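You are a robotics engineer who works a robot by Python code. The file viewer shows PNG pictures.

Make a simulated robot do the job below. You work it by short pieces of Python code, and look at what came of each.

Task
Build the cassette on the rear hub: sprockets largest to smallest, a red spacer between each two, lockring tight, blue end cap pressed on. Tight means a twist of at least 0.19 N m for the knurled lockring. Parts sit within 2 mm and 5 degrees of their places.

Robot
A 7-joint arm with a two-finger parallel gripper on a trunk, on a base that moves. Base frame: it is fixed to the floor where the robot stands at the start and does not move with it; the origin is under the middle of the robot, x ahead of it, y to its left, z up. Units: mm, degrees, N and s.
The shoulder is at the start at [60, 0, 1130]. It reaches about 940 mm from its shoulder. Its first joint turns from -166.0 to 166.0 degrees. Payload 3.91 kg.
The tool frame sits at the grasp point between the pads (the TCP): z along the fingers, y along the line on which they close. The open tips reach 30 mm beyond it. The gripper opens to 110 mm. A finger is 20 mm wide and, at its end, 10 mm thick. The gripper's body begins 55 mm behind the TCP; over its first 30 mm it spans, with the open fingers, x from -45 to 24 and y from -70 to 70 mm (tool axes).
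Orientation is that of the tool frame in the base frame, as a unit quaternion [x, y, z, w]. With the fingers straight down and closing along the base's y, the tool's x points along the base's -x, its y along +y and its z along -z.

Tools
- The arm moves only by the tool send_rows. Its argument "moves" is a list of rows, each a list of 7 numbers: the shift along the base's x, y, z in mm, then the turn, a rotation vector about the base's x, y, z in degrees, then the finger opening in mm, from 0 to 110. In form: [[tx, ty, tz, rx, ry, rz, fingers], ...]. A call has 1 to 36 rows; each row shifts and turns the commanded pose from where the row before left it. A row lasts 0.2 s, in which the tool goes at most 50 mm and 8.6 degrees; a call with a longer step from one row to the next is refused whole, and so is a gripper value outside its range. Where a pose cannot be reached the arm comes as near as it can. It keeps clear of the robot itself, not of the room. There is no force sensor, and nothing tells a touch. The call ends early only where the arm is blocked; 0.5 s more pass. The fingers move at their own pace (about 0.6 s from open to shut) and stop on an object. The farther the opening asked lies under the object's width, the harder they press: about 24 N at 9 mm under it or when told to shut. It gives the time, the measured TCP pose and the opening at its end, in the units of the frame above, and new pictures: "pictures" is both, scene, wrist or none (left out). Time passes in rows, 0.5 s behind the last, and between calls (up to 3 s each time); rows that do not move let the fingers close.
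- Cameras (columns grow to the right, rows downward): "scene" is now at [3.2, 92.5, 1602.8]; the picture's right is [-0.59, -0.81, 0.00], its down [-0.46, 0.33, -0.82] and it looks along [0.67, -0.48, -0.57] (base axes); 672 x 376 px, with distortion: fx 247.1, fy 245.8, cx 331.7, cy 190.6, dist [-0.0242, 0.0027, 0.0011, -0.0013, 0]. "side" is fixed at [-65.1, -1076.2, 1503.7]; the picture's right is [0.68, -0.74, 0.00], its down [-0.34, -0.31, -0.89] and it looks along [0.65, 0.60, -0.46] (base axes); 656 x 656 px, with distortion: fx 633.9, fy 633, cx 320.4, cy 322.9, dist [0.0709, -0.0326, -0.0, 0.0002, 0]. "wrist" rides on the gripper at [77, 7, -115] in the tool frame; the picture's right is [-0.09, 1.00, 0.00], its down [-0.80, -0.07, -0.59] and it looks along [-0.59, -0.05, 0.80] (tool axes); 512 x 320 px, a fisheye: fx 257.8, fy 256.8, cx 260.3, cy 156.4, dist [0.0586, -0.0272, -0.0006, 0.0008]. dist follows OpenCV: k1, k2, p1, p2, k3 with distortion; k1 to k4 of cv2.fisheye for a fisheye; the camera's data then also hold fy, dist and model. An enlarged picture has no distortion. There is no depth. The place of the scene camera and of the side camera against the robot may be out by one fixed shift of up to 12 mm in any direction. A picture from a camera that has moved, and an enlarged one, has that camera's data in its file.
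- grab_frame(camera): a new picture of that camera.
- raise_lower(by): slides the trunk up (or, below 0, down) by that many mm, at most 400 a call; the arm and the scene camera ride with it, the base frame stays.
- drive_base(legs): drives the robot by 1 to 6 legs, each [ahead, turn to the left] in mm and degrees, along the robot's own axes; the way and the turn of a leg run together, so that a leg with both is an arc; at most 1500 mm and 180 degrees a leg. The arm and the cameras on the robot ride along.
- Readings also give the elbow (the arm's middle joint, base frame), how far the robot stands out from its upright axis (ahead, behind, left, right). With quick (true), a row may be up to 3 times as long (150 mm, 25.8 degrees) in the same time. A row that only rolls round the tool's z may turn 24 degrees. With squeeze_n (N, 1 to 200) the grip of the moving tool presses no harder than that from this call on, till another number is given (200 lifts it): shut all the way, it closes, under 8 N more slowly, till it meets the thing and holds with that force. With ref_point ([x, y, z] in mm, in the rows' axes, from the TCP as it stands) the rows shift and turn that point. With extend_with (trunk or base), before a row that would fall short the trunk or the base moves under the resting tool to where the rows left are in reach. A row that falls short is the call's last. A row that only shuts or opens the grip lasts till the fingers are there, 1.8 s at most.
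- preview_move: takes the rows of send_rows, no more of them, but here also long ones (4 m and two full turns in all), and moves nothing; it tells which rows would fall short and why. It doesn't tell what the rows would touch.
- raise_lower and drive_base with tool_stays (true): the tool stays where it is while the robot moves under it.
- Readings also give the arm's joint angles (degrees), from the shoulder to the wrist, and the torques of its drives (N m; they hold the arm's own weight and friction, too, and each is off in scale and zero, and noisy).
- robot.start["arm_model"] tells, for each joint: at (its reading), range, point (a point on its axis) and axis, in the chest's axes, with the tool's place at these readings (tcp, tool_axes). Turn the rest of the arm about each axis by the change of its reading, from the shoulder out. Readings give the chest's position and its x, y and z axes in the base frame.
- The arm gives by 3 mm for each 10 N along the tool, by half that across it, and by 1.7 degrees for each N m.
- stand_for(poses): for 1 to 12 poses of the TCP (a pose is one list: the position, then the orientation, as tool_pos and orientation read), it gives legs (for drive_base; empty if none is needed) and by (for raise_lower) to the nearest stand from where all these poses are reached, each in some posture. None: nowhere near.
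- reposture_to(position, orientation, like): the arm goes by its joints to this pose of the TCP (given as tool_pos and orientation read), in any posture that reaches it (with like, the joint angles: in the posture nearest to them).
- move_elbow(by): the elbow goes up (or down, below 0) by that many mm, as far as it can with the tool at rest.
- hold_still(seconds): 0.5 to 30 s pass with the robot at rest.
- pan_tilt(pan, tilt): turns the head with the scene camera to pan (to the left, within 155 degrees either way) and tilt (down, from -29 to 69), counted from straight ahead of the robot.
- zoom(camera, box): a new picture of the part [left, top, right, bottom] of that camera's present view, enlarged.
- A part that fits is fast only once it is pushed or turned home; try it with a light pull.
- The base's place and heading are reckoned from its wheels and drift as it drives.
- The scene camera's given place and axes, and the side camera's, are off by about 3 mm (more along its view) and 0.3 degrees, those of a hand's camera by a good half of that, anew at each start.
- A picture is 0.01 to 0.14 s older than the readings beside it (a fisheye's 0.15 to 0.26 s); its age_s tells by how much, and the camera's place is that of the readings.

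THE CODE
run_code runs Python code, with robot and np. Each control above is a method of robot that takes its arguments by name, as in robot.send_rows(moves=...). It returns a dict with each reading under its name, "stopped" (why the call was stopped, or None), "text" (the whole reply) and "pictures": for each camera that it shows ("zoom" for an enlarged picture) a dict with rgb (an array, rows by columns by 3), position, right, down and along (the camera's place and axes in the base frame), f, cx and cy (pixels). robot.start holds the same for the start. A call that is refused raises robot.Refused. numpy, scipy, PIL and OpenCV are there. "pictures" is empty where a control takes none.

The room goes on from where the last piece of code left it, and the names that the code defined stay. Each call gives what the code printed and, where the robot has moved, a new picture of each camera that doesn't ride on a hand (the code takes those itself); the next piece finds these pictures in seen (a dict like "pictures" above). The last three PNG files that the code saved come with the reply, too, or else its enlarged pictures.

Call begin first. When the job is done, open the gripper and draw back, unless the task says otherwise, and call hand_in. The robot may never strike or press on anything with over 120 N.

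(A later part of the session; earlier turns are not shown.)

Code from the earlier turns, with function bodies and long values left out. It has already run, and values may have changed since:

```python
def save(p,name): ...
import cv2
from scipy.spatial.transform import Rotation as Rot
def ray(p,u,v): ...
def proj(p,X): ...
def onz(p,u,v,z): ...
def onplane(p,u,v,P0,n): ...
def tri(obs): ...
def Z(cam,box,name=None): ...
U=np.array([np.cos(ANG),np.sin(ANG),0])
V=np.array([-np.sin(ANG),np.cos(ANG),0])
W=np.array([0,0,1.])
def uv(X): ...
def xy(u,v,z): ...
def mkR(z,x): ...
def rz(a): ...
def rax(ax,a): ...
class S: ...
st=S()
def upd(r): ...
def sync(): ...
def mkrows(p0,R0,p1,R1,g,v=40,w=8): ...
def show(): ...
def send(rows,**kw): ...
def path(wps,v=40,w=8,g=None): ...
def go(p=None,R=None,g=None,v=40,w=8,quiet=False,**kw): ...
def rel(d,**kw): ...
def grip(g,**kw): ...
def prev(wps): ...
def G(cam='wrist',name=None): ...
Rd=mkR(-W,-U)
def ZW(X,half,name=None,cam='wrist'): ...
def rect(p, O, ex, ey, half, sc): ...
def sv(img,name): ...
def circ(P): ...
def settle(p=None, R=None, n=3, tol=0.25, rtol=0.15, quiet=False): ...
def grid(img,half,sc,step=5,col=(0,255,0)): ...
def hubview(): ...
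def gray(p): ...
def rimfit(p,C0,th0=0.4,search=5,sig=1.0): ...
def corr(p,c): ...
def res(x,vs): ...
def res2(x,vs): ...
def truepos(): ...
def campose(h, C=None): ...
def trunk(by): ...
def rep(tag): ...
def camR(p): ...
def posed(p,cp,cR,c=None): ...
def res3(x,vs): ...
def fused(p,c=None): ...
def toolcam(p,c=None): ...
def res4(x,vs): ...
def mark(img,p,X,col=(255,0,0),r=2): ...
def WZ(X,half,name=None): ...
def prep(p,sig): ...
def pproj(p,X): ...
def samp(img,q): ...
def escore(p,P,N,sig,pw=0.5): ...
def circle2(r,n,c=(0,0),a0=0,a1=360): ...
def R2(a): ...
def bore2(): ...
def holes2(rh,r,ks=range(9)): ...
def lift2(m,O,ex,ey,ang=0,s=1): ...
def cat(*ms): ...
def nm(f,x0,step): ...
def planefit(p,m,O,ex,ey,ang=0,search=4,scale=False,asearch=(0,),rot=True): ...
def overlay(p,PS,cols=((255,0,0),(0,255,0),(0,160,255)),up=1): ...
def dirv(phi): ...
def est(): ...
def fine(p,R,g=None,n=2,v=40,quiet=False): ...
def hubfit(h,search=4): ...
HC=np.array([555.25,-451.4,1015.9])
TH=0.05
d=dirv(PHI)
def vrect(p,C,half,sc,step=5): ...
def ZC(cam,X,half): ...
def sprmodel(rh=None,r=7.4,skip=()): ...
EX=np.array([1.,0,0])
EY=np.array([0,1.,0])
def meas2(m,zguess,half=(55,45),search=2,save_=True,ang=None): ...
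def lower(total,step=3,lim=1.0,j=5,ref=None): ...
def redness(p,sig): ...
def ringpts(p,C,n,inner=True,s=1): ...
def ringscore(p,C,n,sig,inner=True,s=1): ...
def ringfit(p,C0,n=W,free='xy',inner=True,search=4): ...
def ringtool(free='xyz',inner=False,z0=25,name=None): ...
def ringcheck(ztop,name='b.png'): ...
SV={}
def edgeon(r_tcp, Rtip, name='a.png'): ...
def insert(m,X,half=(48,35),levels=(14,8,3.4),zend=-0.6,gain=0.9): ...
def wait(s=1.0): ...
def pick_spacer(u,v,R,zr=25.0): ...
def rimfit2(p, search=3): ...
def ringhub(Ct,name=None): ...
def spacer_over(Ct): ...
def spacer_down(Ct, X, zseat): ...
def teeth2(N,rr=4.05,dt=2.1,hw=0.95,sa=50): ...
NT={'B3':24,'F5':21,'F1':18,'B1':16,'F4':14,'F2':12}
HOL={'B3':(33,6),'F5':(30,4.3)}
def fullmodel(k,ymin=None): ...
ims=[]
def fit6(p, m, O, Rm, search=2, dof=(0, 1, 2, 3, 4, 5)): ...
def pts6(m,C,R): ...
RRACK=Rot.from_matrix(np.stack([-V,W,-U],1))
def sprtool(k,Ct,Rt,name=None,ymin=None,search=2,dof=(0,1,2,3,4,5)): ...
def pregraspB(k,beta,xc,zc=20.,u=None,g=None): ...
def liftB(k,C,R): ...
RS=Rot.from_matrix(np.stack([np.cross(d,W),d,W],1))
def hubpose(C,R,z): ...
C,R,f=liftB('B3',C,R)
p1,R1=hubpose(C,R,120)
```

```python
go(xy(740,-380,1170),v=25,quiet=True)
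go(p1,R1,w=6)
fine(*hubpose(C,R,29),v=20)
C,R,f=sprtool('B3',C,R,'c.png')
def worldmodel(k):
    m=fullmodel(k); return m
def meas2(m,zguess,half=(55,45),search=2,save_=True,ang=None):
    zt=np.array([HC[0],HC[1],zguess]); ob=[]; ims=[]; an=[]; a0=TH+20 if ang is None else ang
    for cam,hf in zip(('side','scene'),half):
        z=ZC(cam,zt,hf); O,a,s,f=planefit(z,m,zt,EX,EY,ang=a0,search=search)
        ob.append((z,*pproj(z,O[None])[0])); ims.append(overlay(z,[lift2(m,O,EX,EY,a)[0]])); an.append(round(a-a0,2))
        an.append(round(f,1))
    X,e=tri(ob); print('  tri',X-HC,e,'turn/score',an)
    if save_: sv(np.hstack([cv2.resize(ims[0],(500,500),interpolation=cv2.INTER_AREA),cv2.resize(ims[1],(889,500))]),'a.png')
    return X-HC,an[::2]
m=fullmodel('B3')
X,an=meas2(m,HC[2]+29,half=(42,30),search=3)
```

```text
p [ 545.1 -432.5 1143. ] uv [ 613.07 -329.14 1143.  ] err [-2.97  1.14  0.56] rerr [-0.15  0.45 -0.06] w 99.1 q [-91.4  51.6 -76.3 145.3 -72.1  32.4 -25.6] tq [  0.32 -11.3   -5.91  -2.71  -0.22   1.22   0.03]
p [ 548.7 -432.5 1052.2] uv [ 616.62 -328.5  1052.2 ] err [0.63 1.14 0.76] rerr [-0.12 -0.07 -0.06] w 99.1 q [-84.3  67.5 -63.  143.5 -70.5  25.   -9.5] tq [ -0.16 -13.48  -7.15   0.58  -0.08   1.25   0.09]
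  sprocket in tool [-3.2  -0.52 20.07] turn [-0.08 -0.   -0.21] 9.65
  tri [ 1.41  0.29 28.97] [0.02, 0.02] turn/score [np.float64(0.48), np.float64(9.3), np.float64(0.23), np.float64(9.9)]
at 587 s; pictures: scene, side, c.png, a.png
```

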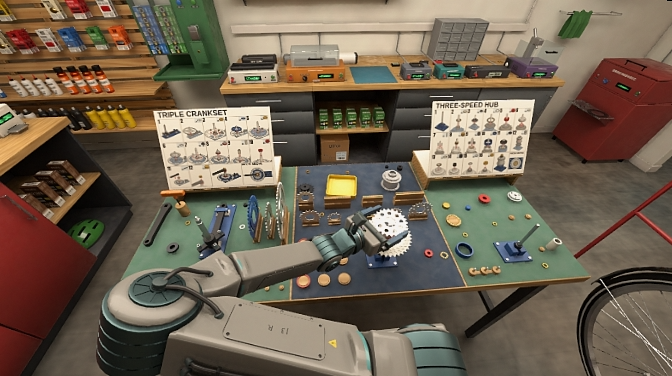

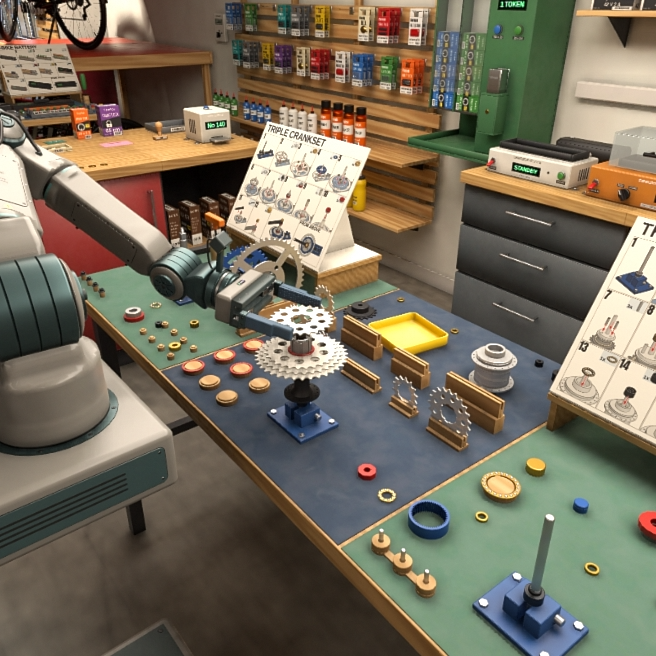

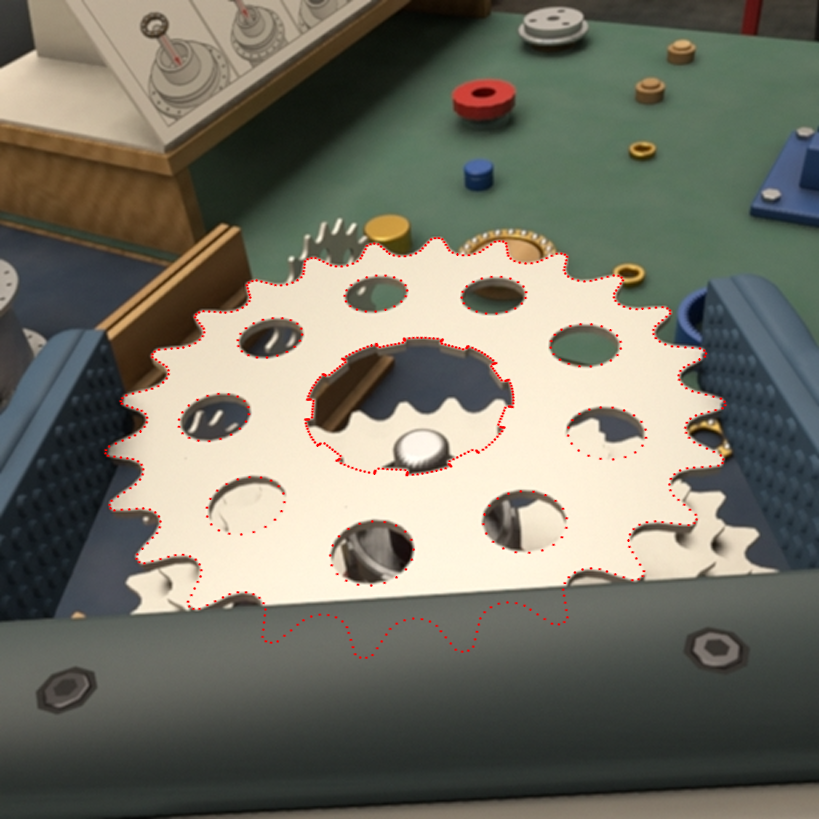

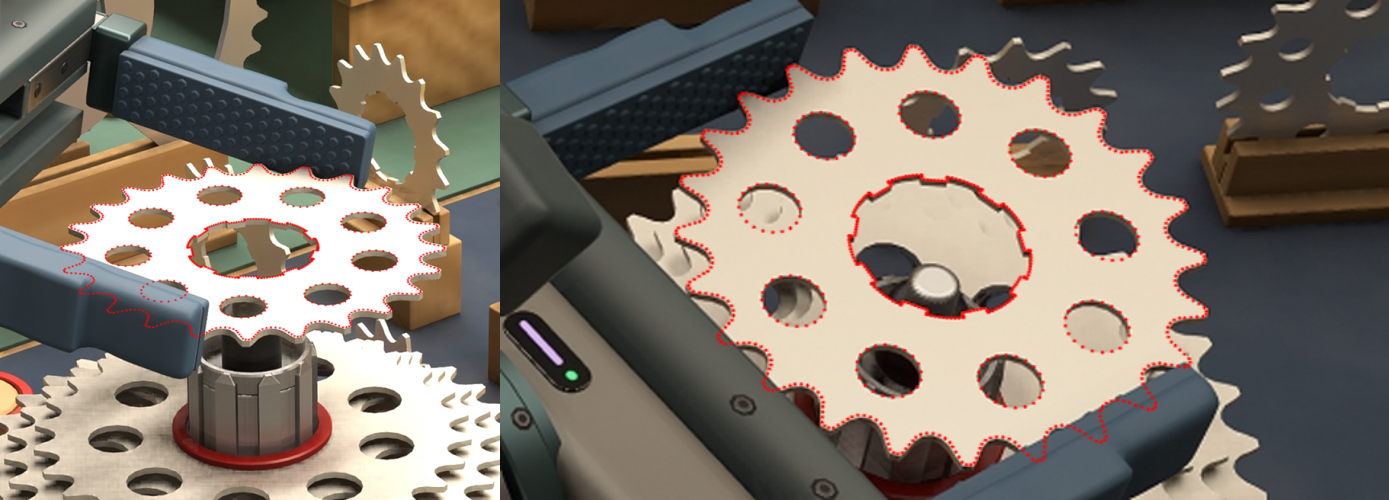

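```python
X,ref=insert(m,X,half=(42,30),levels=(14,8,3.8))
C,R,f=sprtool('B3',C,R,'c.png')
```

```text
tri [ 1.33 -1.06 14.3 ] [0.0, 0.0] turn/score [np.float64(0.54), np.float64(9.3), np.float64(0.22), np.float64(9.7)]
  tri [ 0.47 -0.07  6.77] [0.02, 0.02] turn/score [np.float64(0.46), np.float64(9.6), np.float64(0.21), np.float64(9.9)]
  tri [-0.71 -0.46  3.89] [0.06, 0.06] turn/score [np.float64(0.53), np.float64(8.8), np.float64(0.22), np.float64(9.4)]
  tri [-0.29  1.05  1.69] [0.08, 0.08] turn/score [np.float64(0.77), np.float64(8.6), np.float64(0.28), np.float64(9.1)]
  dtq [-0.09  0.17  1.14 -0.04  0.04 -0.74  0.01]
  tri [-0.49  0.36  1.78] [0.1, 0.1] turn/score [np.float64(0.69), np.float64(8.4), np.float64(0.28), np.float64(9.2)]
  dtq [ 0.38 -0.13  0.36  0.17  0.03 -0.24 -0.05]
  tri [-0.49  0.34  1.76] [0.09, 0.09] turn/score [np.float64(0.67), np.float64(8.4), np.float64(0.26), np.float64(9.2)]
  dtq [ 0.13  0.25  0.28  0.2   0.   -0.19 -0.02]
  tri [ 0.37 -0.08  0.34] [0.07, 0.07] turn/score [np.float64(0.4), np.float64(8.3), np.float64(0.17), np.float64(9.7)]
  dtq [ 0.05  0.28  0.04  0.32  0.01 -0.02  0.01]
  sprocket in tool [-3.17 -0.46 20.1 ] turn [ 0.06 -0.09  0.06] 9.55
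at 597 s; pictures: scene, side, a.png, c.png
```

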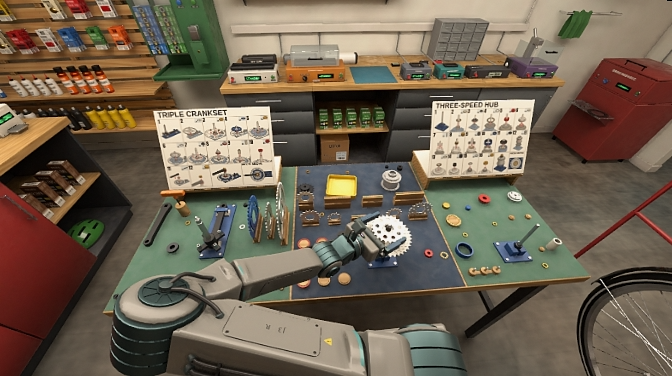

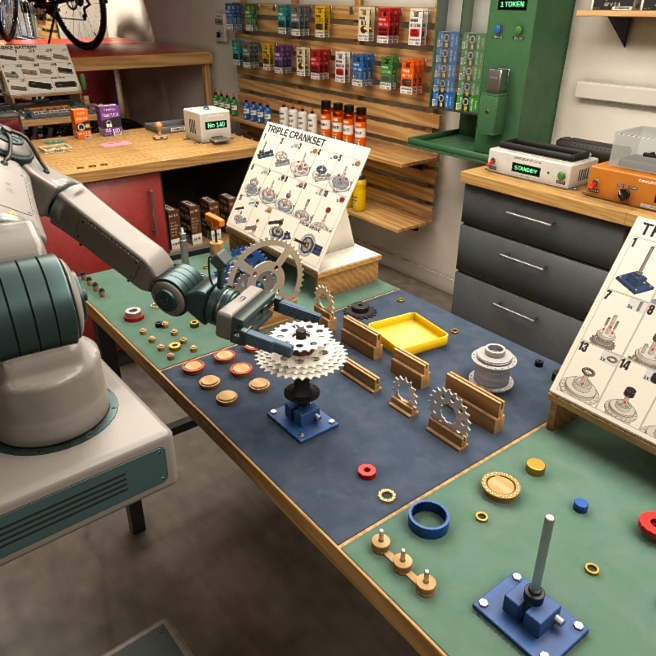

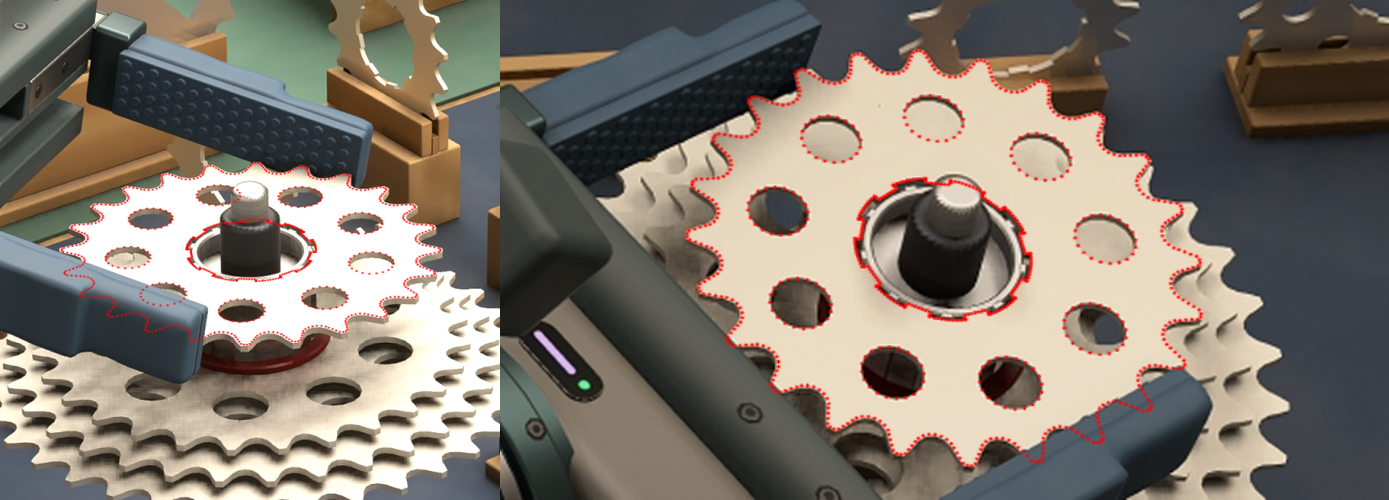

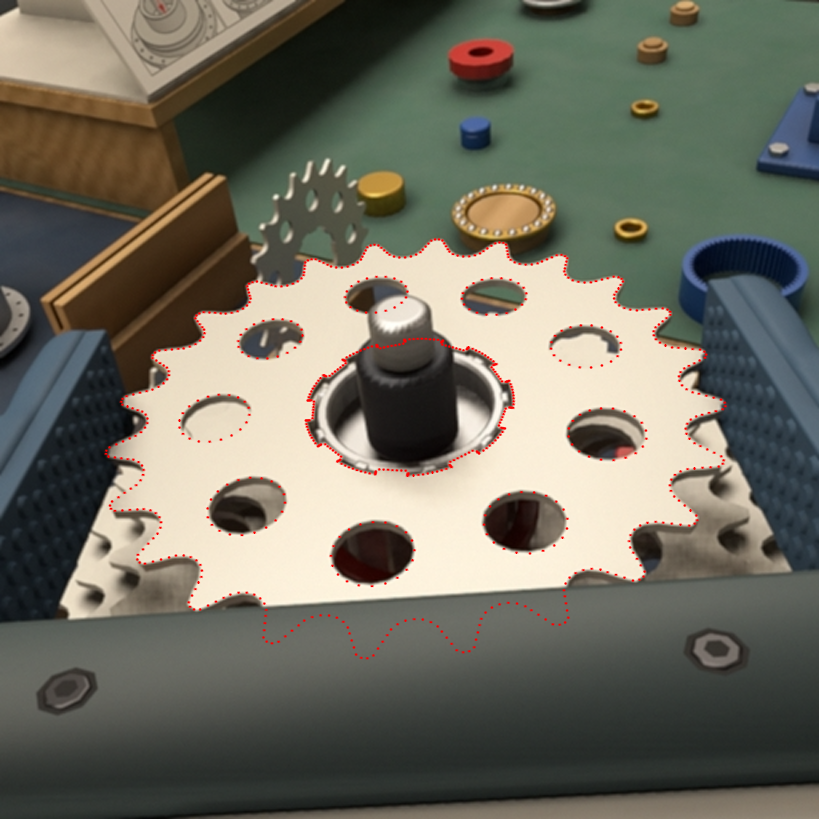

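```python
lower(16.4,4.1,ref=ref[5],lim=0.9)
grip(110); wait(0.5)
rel(W*12,v=4,quiet=True); rel(W*45+d*40,v=20,quiet=True); wait(0.6)
X,an=meas2(m,HC[2]-21.6,half=(42,30),search=2)
sv(ZC('side',HC-W*20,50)['rgb'],'c.png')
assert abs(X[2]+21.6)<0.7
```

```text
down 4.1 err [2.31 0.47 0.18] tq [  0.34 -13.97  -7.08   1.58  -0.01   1.27   0.11]
  down 8.2 err [ 1.91  0.57 -0.12] tq [  0.25 -13.93  -7.21   1.45  -0.01   1.23   0.11]
  down 12.3 err [2.11 0.47 1.88] tq [  0.02 -13.73  -7.     1.27  -0.07   1.21   0.14]
  down 16.4 err [2.11 1.67 0.78] tq [  0.5  -14.15  -7.25   1.13  -0.12   1.17   0.11]
width 110.0
  tri [  0.11  -0.01 -21.57] [0.16, 0.16] turn/score [np.float64(0.34), np.float64(7.4), np.float64(0.39), np.float64(6.8)]
at 606 s; pictures: scene, side, a.png, c.png
```

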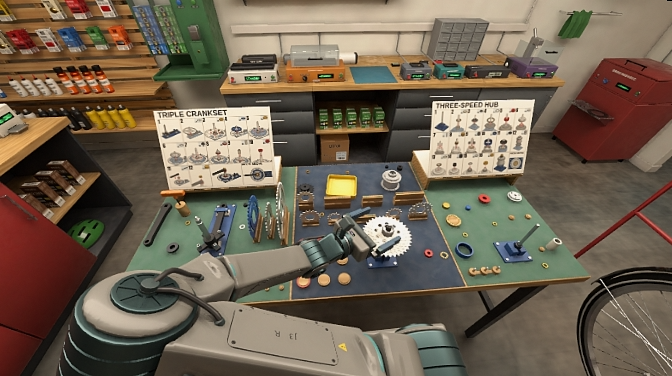

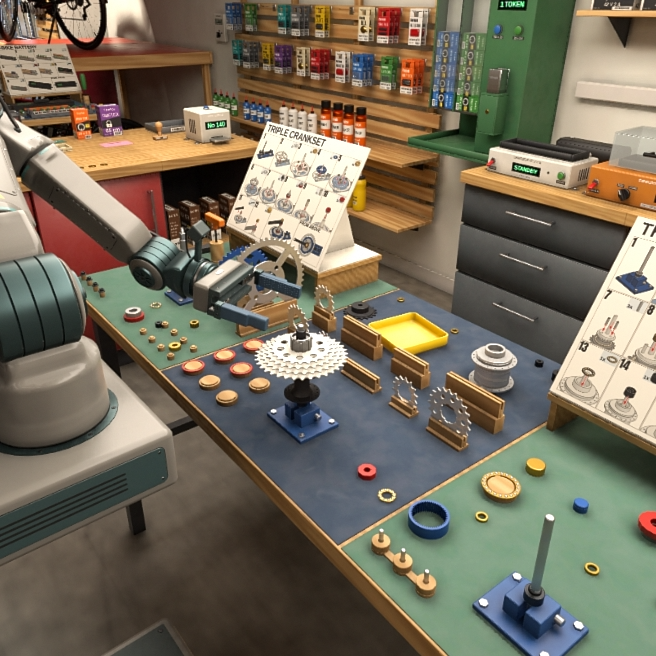

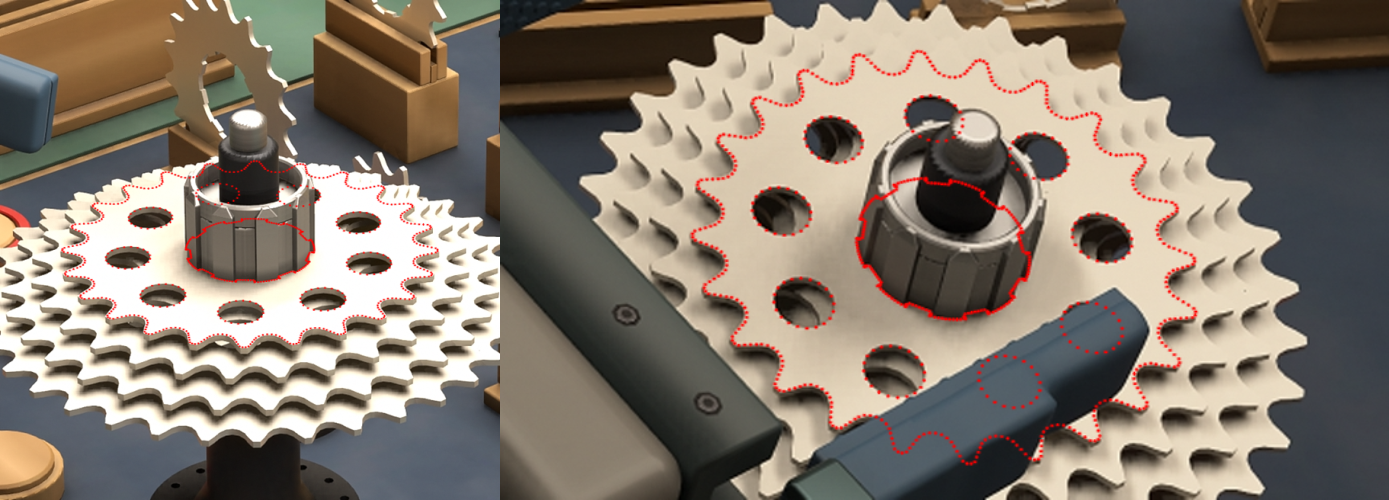

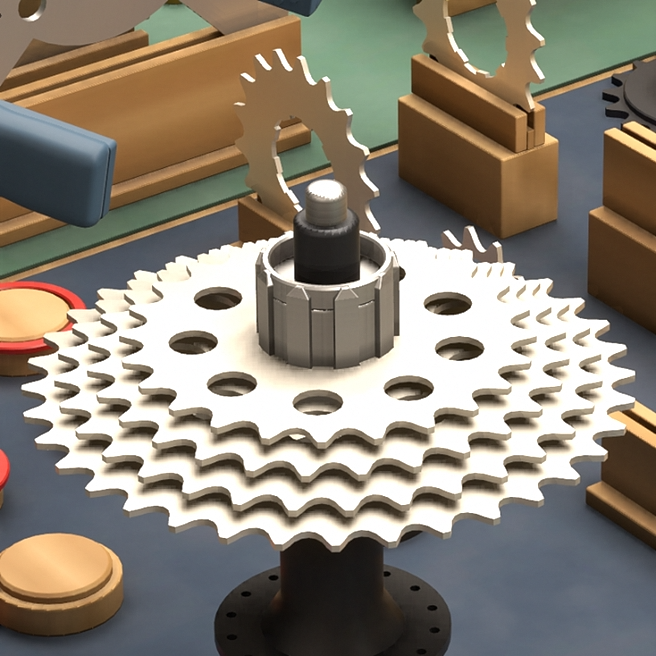

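```python
go(st.cp*[1,1,0]+W*1140,quiet=True)
go(xy(620,-200,1140),Rd,quiet=True); print(st.q)
Ct,n=pick_spacer(623.5,-150.5,Rd)
X=spacer_over(Ct)
assert spacer_down(Ct,X,-21.6)
C,R,Rt=pregraspB('F5',10,-5)
```

```text
[-77.   16.2 -72.3 121.6  19.   55.1  -4.1]
  spacer at [ 623.76 -150.36  859.73] 0.65
  ring in tool [-2.19  1.58 34.94] [ 0.  0. -1.] 0.6
  ring in tool [ 0.76 -0.08 24.97] [ 0.  0. -1.] 0.6
width 46.0
width 41.8
  ring in tool [-0.03 -0.58 25.63] [ 0.02 -0.01 -1.  ] 0.57
  ring-hub: readings [-2.42 -2.05  9.22] wrist [-2.12 -1.94  9.22] side [-0.32  1.34  9.22] tri [-3.22 -1.66 11.37] [0.04, 0.04] fits 0.46 -0.34 0.25
Traceback (most recent call last):
  File "code69", line 5, in <module>
    X=spacer_over(Ct)
  File "code56", line 44, in spacer_over
    X=ringhub(Ct); assert np.linalg.norm(X-[0,0,9])<4
                          ^^^^^^^^^^^^^^^^^^^^^^^^^^^
AssertionError
at 632 s; pictures: scene, side, 1329_zoom.png, 1341_zoom.png, 1343_zoom.png
```

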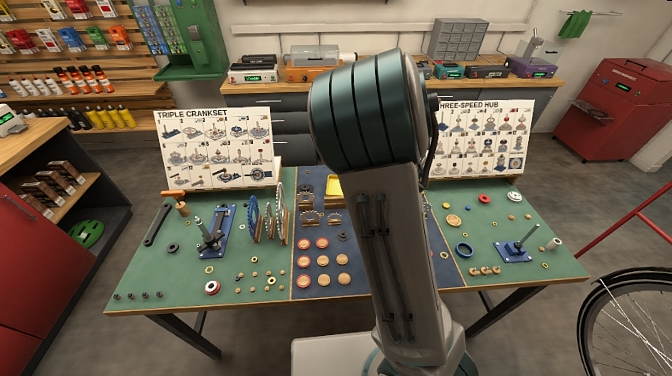

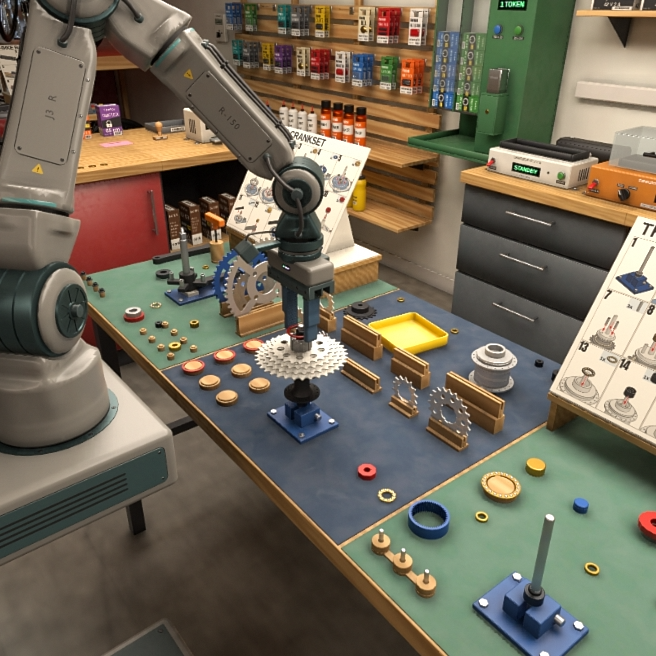

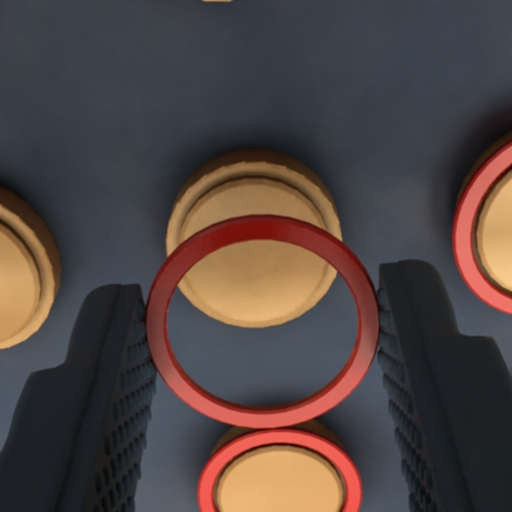

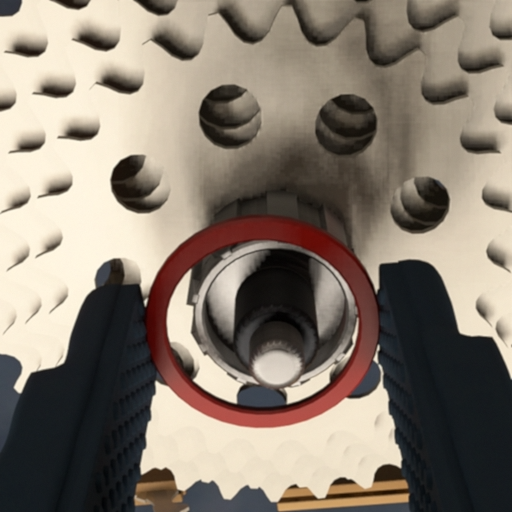

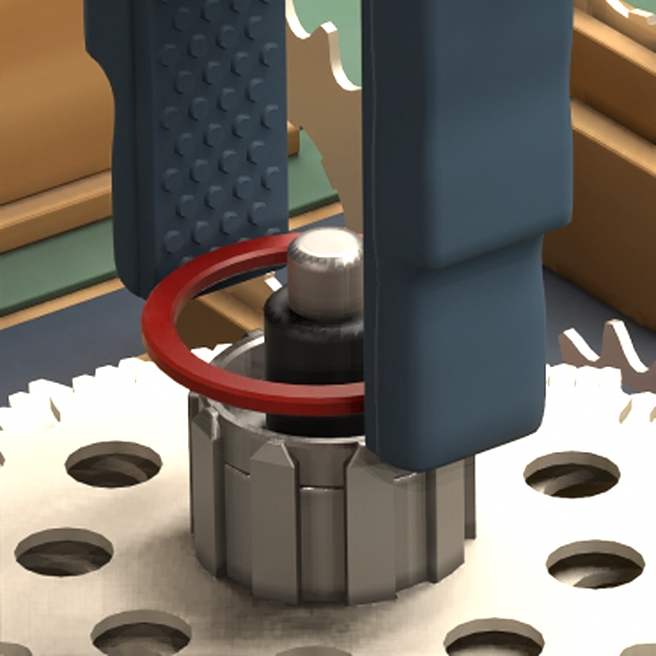

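```python
def spacer_center(Ct,X):
    rel([-X[0]*.8,-X[1]*.8,7.5-X[2]],v=2,quiet=True); wait(0.6); X=ringhub(Ct)
    rel([-X[0]*.8,-X[1]*.8,4.8-X[2]],v=2,quiet=True); wait(0.6)
    return ringhub(Ct,'c.png')
def spacer_over(Ct):
    fine(HC+W*(Ct[2]+32)-Rd.apply([Ct[0],Ct[1],0]),Rd,quiet=True)
    rel([0,0,-22],v=6,quiet=True); wait(0.6)
    X=ringhub(Ct); assert np.linalg.norm(X-[0,0,10.5])<5.5
    return spacer_center(Ct,X)
X=spacer_center(Ct,np.array([-3.22,-1.66,11.37]))
assert spacer_down(Ct,X,-21.6)
C,R,Rt=pregraspB('F5',10,-5)
```

```text
ring-hub: readings [ 1.77 -1.75  4.98] wrist [ 1.83 -1.45  4.98] side [2.84 1.47 4.98] tri [ 0.64 -1.1   6.85] [0.2, 0.2] fits 0.47 -0.27 0.24
  ring-hub: readings [ 0.62 -0.65  2.38] wrist [ 0.65 -0.97  2.38] side [1.73 1.54 2.38] tri [-0.29 -0.71  4.  ] [0.09, 0.09] fits 0.48 -0.52 0.23
  ring-hub: readings [ 0.56 -0.65  2.38] wrist [ 0.68 -1.    2.38] side [1.71 1.52 2.38] tri [-0.28 -0.73  4.  ] [0.1, 0.1] fits 0.48 -0.49 0.23
  ring-hub: readings [ 1.9  -0.06  2.81] wrist [ 1.28 -0.01  2.81] side [2.68 3.32 2.81] tri [-0.01  0.35  4.98] [0.13, 0.13] fits 0.47 -0.46 0.23
  z -1.5 [-1.2  -3.22 -0.61] [ -0.18 -11.03  -3.1   -5.01   0.11   0.17   0.09]
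  ring in tool [-0.08 -0.57 25.63] [-0.01 -0.01 -1.  ] 0.56
  z -8.0 [-0.5  -3.22  0.99] [ -0.33 -11.48  -3.07  -5.1    0.09   0.12   0.07]
  ring in tool [-0.04 -0.58 25.63] [-0.01 -0.02 -1.  ] 0.45
  z -14.5 [-1.8  -3.02 -0.91] [ -0.94 -11.78  -2.31  -4.98   0.36   0.36   0.09]
  ring in tool [ 0.03 -0.52 25.63] [-0.03 -0.01 -1.  ] 0.33
  z -16.0 [-1.6  -3.42  1.5 ] [ -0.65 -11.06  -2.52  -4.24   0.17   0.18   0.1 ]
  ring in tool [-0.01 -0.52 25.63] [-0.02 -0.01 -1.  ] 0.33
width 51.6
  seated ring top (on axis) [ -0.03   0.03 -18.9 ] 0.33
  sprocket in tool [-1.09 -1.4  42.65] turn [1.29 0.77 0.02] 6.99
  sprocket in tool [-4.14 -0.6  17.97] turn [1.47 0.76 0.05] 6.41
  sprocket in tool [-4.8  -0.65 19.39] turn [1.47 0.76 0.03] 6.6
  sprocket in tool [-4.51 -0.73 20.16] turn [1.41 0.77 0.04] 6.51
  target [-4.11 -0.4  19.84]
at 658 s; pictures: scene, side, c.png, b.png, a.png
```

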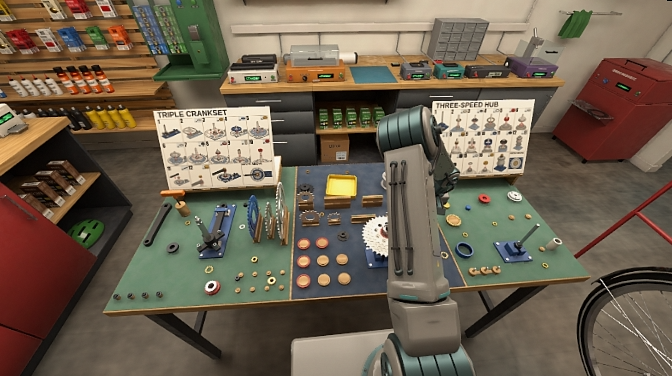

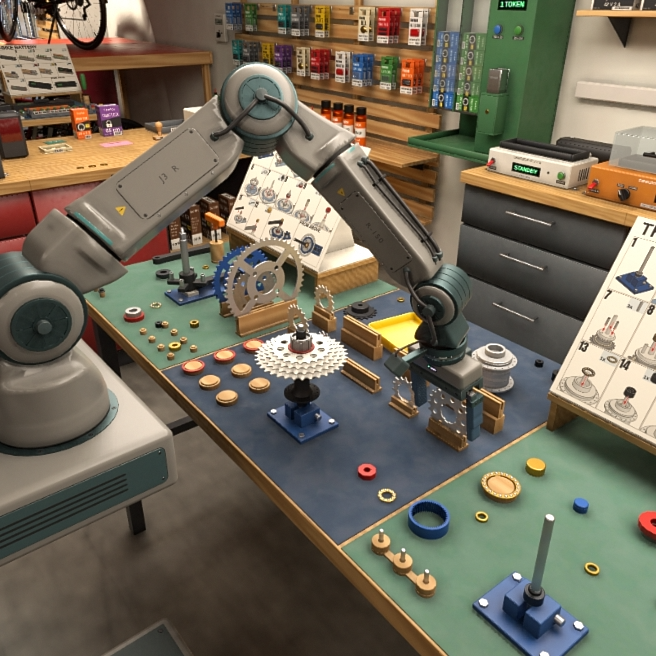

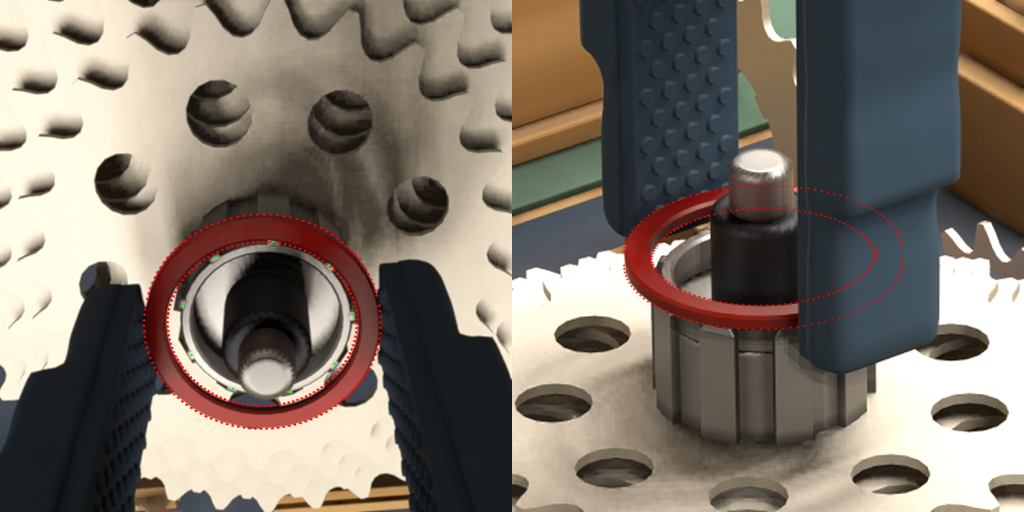

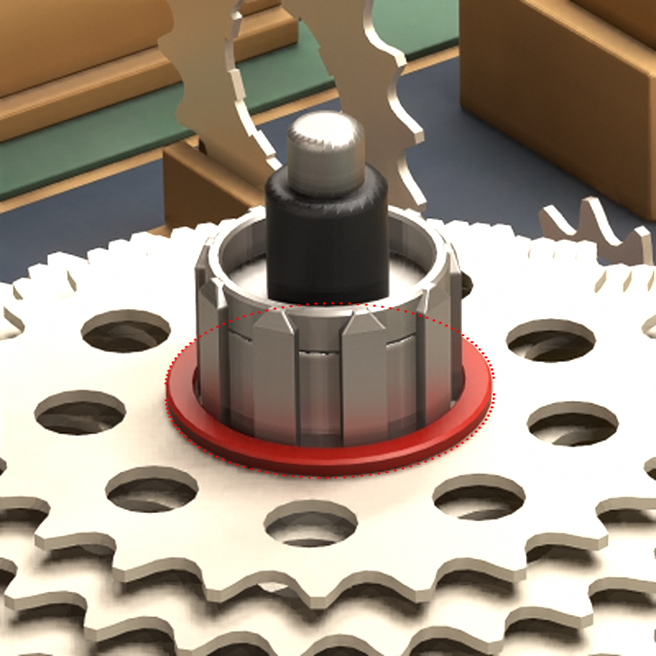

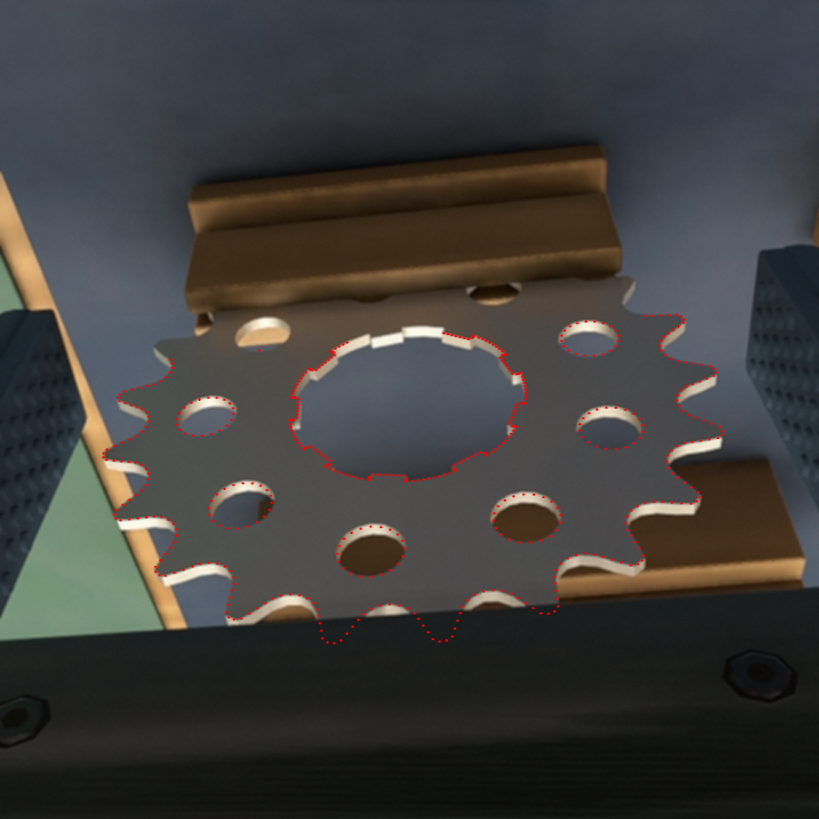

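```python
def carryB(k,C,R,half=(38,28)):
    C,R,f=liftB(k,C,R)
    go(st.cp*[1,1,0]+W*1130,quiet=True)
    go(xy(740,-380,1170),v=25,quiet=True)
    go(*hubpose(C,R,120),w=6)
    fine(*hubpose(C,R,29),v=20)
    C,R,f=sprtool(k,C,R)
    go(*hubpose(C,R,29),quiet=True); wait(0.6)
    m=fullmodel(k); X,an=meas2(m,HC[2]+29,half=half,search=3)
    return C,R,m,X,an
def tipdepth(C,R):
    n=R.as_matrix()[:,2]
    return max((C-np.array(p))@n for p in ([-10,C[1],30],[-13,C[1],0]))
C,R,m,X,an=carryB('F5',C,R)
assert np.linalg.norm(X-[0,0,29])<4.5 and abs(np.mean(an))<1.2
X,ref=insert(m,X,half=(38,28),levels=(14,8,3.8))
C,R,f=sprtool('F5',C,R,'c.png'); print(tipdepth(C,R))
```

```text
width 91.4
width 87.1
[ -0.11 -21.03  -4.86  -4.93   0.16  -0.06   0.1 ]
[ -0.21 -20.78  -4.95  -5.09   0.14  -0.08   0.12]
  sprocket in tool [-4.63 -0.45 19.95] turn [-0.77 -0.06 -0.25] 6.68
p [ 546.9 -430.7 1143. ] uv [ 614.53 -327.05 1143.  ] err [-1.28  3.13 -0.71] rerr [0.12 0.05 0.09] w 87.1 q [-94.2  66.1 -84.1 145.2 -53.6  18.3 -41.6] tq [  0.18 -12.51  -7.02  -1.99  -0.2    0.95   0.04]
p [ 548.7 -433.7 1052. ] uv [ 616.83 -329.68 1052.  ] err [ 0.52  0.13 -0.71] rerr [-0.36  0.1  -0.14] w 87.1 q [-89.6  79.6 -70.  143.7 -47.3  12.9 -30.3] tq [ -0.2  -13.63  -7.67   1.36  -0.14   1.05   0.08]
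  sprocket in tool [-4.54 -0.46 19.77] turn [-0.06 -0.02  0.  ] 9.61
  tri [-0.14 -0.97 27.87] [0.07, 0.07] turn/score [np.float64(0.59), np.float64(9.4), np.float64(0.46), np.float64(9.8)]
  tri [ 0.06  0.22 14.08] [0.01, 0.01] turn/score [np.float64(0.53), np.float64(9.5), np.float64(0.44), np.float64(9.7)]
  tri [ 0.93 -1.16  7.55] [0.09, 0.09] turn/score [np.float64(0.51), np.float64(9.5), np.float64(0.41), np.float64(9.6)]
  tri [0.06 0.67 4.14] [0.03, 0.03] turn/score [np.float64(0.61), np.float64(8.9), np.float64(0.4), np.float64(9.0)]
  tri [-0.12 -0.03  0.25] [0.14, 0.14] turn/score [np.float64(0.64), np.float64(8.6), np.float64(0.5), np.float64(9.1)]
  dtq [ 0.57  0.59 -0.02  1.48  0.11  0.35  0.  ]
  sprocket in tool [-4.44 -0.48 19.7 ] turn [-0.03 -0.02  0.02] 9.59
7.1766642819956346
at 685 s; pictures: scene, side, a.png, c.png
```

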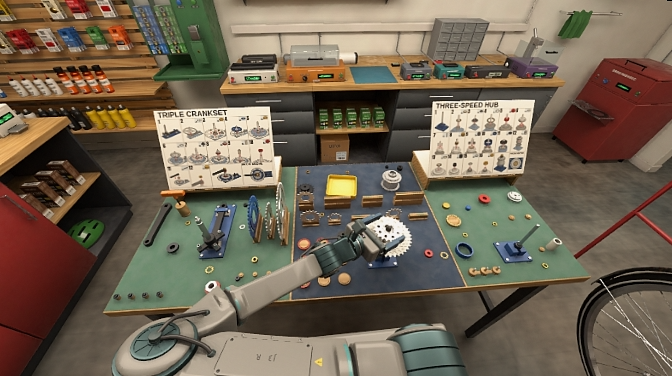

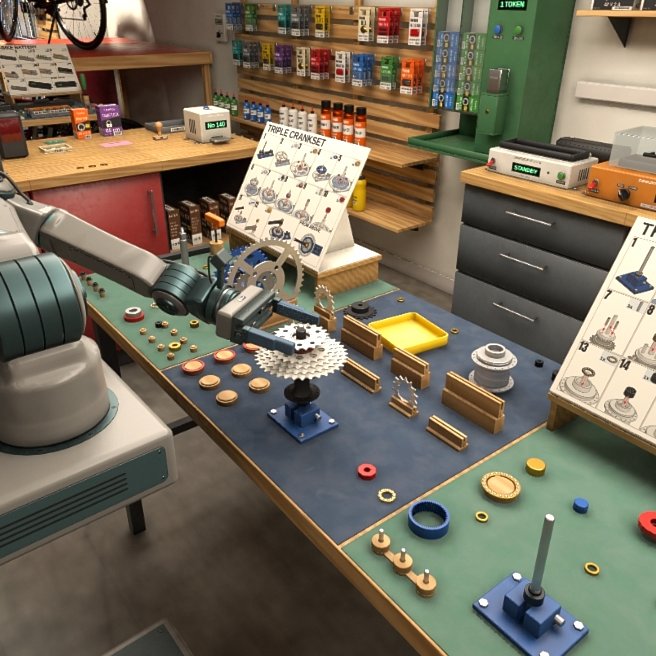

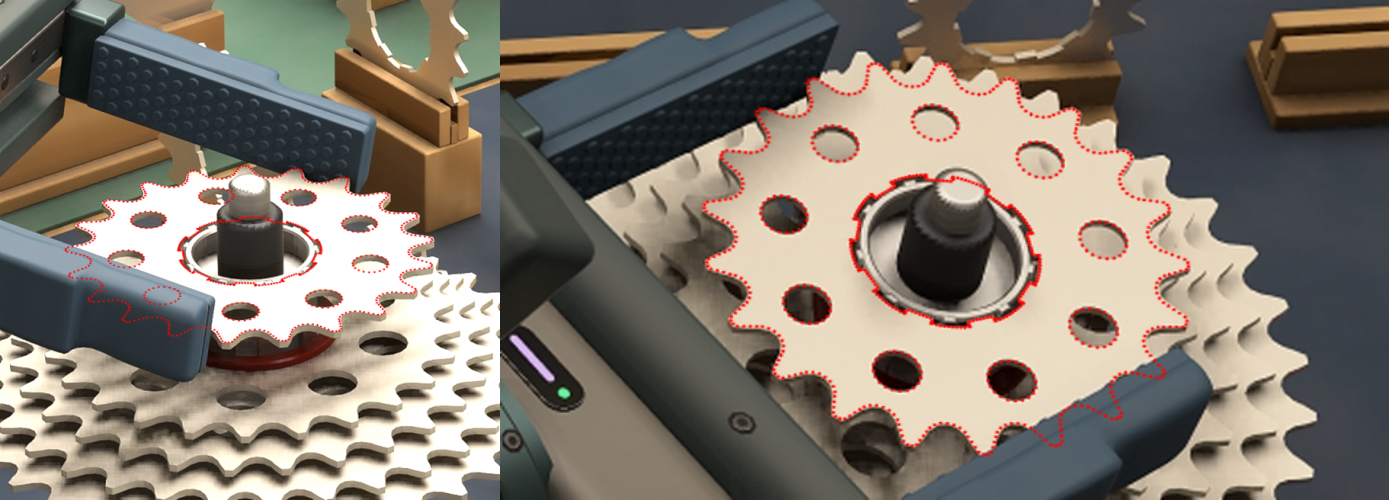

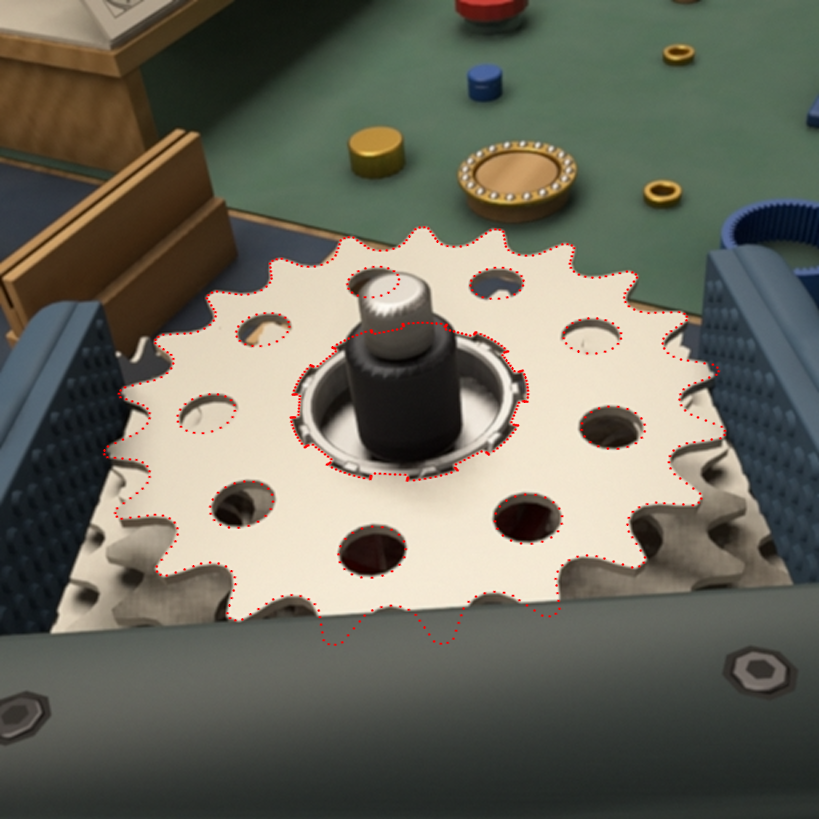

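```python
def releaseB(k,C,R,X,ref,zprev,half=(38,28),lim=0.9):
    dn=X[2]-(zprev+0.8+tipdepth(C,R))
    if dn>0.3: lower(dn,dn/np.ceil(dn/4),ref=ref[5],lim=lim)
    grip(min(110,st.w+12)); wait(0.5)
    rel(W*12,v=4,quiet=True); rel(W*45+d*60,v=20,quiet=True); wait(0.6)
    X,an=meas2(fullmodel(k),HC[2]+zprev+4.3,half=half,search=2,save_=False)
    sv(ZC('side',HC-W*15,45)['rgb'],'a.png')
    assert abs(X[2]-zprev-4.3)<0.7
    go(st.cp*[1,1,0]+W*1140,quiet=True)
    go(xy(620,-200,1140),Rd,quiet=True); print(st.q)
    if st.q[2]<-60: upd(robot.move_elbow(by=60)); print(st.q)
releaseB('F5',C,R,X,ref,-21.6)
Ct,n=pick_spacer(691,-150,Rd)
X=spacer_over(Ct)
assert spacer_down(Ct,X,-17.3)
```

```text
down 3.5 err [ 1.79 -0.26 -1.6 ] tq [  0.03 -12.99  -7.39   3.07  -0.02   1.11   0.13]
  down 6.9 err [ 1.99 -0.26 -0.73] tq [ -0.1  -13.88  -7.34   2.51  -0.08   1.11   0.07]
  down 10.4 err [ 1.49 -0.36 -1.06] tq [  0.16 -13.43  -7.42   2.04  -0.04   1.12   0.11]
  down 13.9 err [ 1.79 -1.26 -0.19] tq [  0.86 -13.07  -6.46   3.75   0.08   1.07   0.13]
width 99.1
  tri [ -0.06  -0.13 -17.17] [0.07, 0.07] turn/score [np.float64(0.12), np.float64(7.7), np.float64(0.11), np.float64(7.5)]
[-82.8  24.  -83.2 122.3  28.6  58.1 -14.1]
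[-68.8  11.1 -61.1 122.2  12.2  53.2   2.4]
  spacer at [ 692.27 -149.65  860.55] 0.65
  ring in tool [-1.64  0.44 35.76] [ 0.  0. -1.] 0.64
  ring in tool [-0.17  0.2  25.51] [ 0.  0. -1.] 0.62
width 45.9
width 41.7
  ring in tool [-0.65 -0.57 25.81] [ 0.01  0.   -1.  ] 0.59
  ring-hub: readings [-0.58  0.55 11.39] wrist [-1.    0.55 11.39] side [ 0.62  3.26 11.39] tri [-1.84  0.75 13.14] [0.08, 0.08] fits 0.46 -0.32 0.27
  ring-hub: readings [ 2.44 -0.73  3.86] wrist [ 3.22 -0.48  3.86] side [5.13 3.43 3.86] tri [ 1.8  -0.09  6.43] [0.06, 0.06] fits 0.45 -0.3 0.23
  ring-hub: readings [ 0.06 -1.11  3.24] wrist [ 0.2  -0.52  3.24] side [1.47 1.97 3.24] tri [-0.66 -0.29  4.85] [0.0, 0.0] fits 0.48 -0.46 0.22
  ring-hub: readings [ 0.06 -1.11  3.24] wrist [ 0.25 -0.54  3.24] side [1.42 1.97 3.24] tri [-0.65 -0.29  4.85] [0.05, 0.05] fits 0.48 -0.46 0.22
  ring-hub: readings [ 2.09 -0.99  2.14] wrist [ 1.18 -0.64  2.14] side [2.5  1.89 2.14] tri [ 0.31 -0.41  3.78] [0.01, 0.01] fits 0.49 -0.5 0.21
  z -2.7 [ 1.29 -0.36  1.76] [ -0.17 -11.16  -2.81  -5.16   0.01   0.04   0.1 ]
  ring in tool [-0.67 -0.56 25.81] [-0.02  0.   -1.  ] 0.56
  z -9.2 [ 0.69 -0.56  0.46] [ -0.24 -11.53  -2.65  -5.22   0.07   0.07   0.1 ]
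  ring in tool [-0.69 -0.53 25.81] [-0.01  0.   -1.  ] 0.42
  z -11.9 [ 1.09 -1.06  1.85] [ -1.07 -11.75  -1.78  -5.92   0.51  -0.07   0.07]
  ring in tool [-0.6  -0.52 25.81] [-0.03  0.   -1.  ] 0.35
width 52.0
  seated ring top (on axis) [ -0.04   0.04 -14.45] 0.33
at 735 s; pictures: scene, side, a.png, c.png, b.png
```

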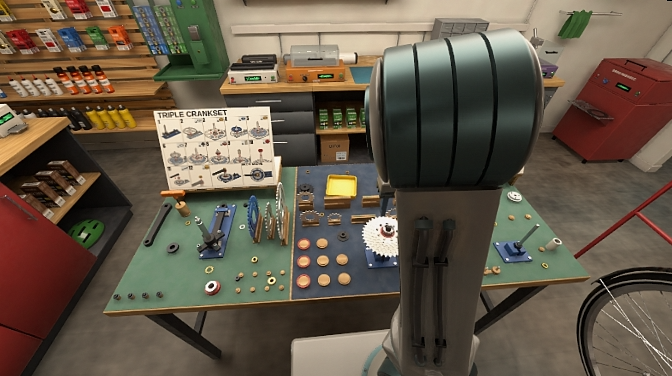

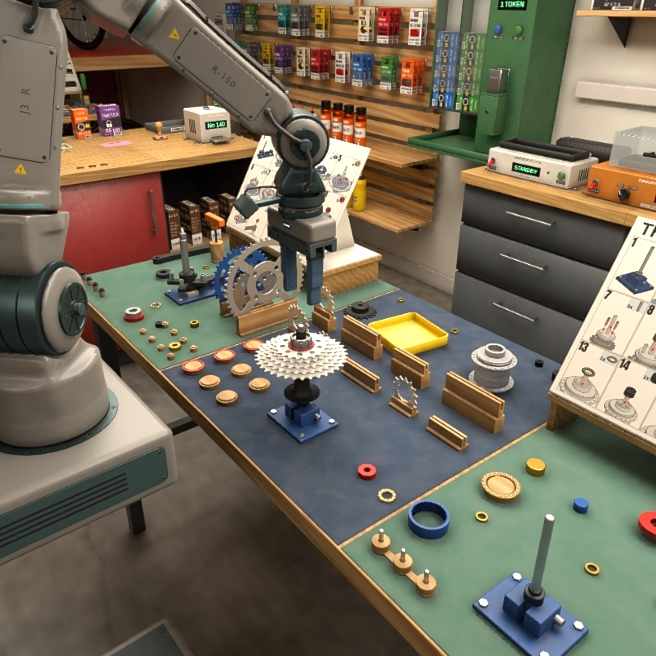

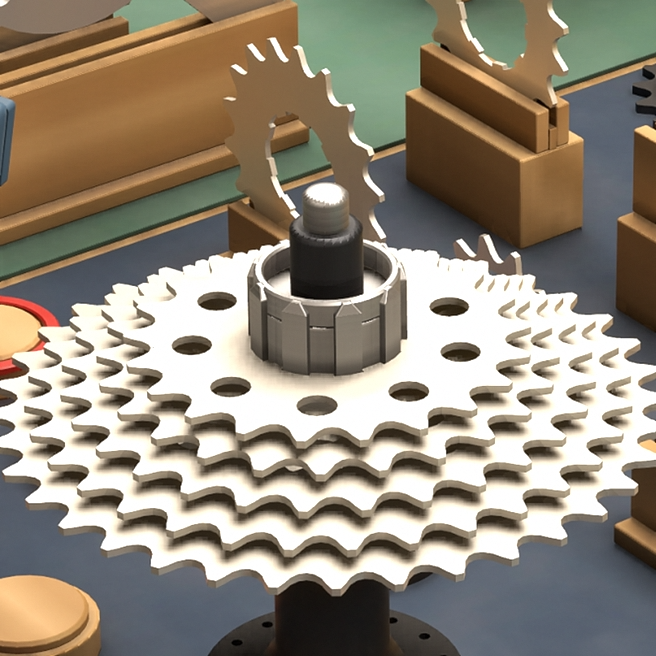

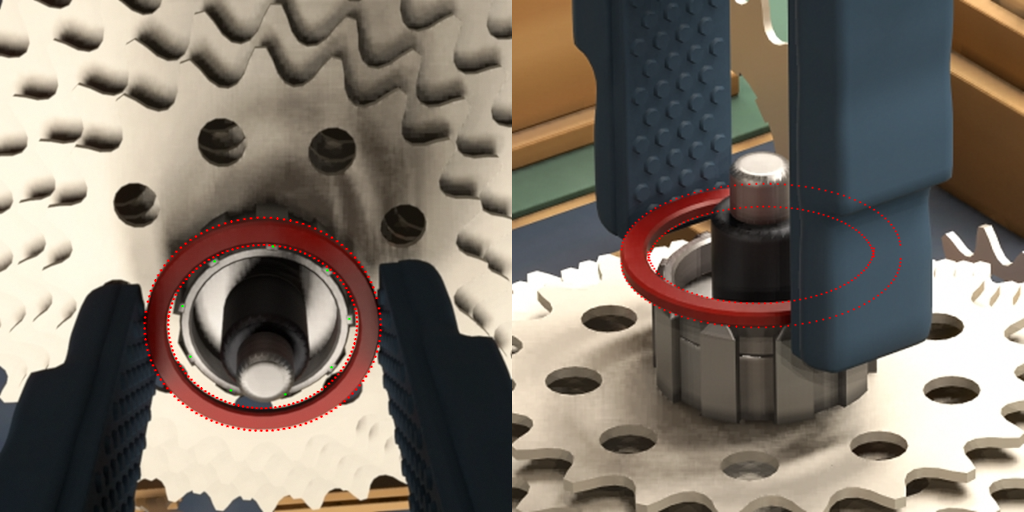

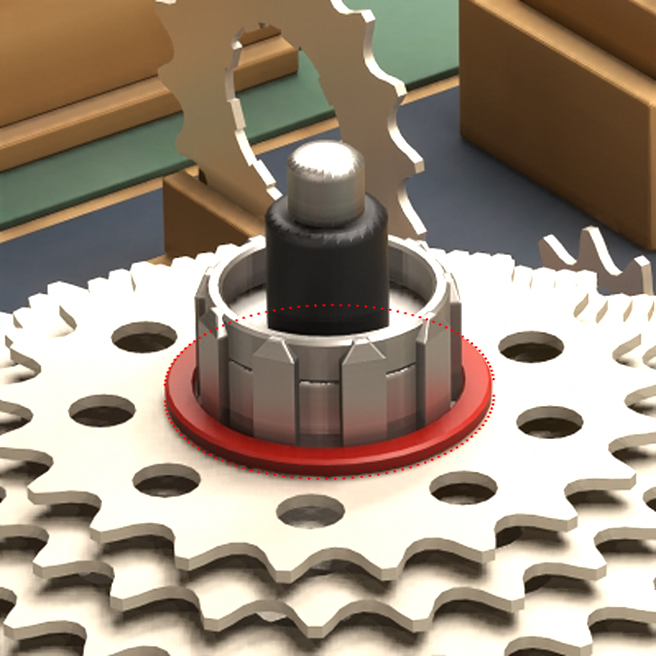

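```python
go(xy(700,-200,1140),Rd,g=84,quiet=True)
fine(xy(810,-25,1130),Rd)
p=WZ(xy(790,-40,1000),90); 
sv(grid(rect(p,xy(790,-40,1040),-V,U,70,6),70,6,10),'a.png')
z=ZC('side',st.p+W*50,60)
im=overlay(z,[st.p+st.R.apply([[24,y,zz] for y in (-70,-65,-60,-55,55,60,65,70) for zz in (-55,-70,-85)]),st.p+st.R.apply([[x,-62,zz] for x in (-45,-35,-25,0) for zz in (-55,-70,-85)])],up=1.5); sv(im,'b.png')
# chainring centre from its bolt holes
z2=ZC('side',xy(765,-18,953),70)
sv(grid(rect(z2,xy(765,-18,953),U,W,110,4),110,4,10),'c.png')
```

```text
p [ 792.8 -168.4 1130.4] uv [ 810.09  -25.35 1130.4 ] err [ 0.03 -0.36  0.4 ] rerr [ 0.    0.   -0.13] w 84.0 q [-48.1  46.6 -43.9  70.5  31.6  74.7   7.1] tq [ -0.14 -21.37  -4.59  -6.89   0.03   0.05   0.13]
at 741 s; pictures: scene, side, a.png, b.png, c.png
```

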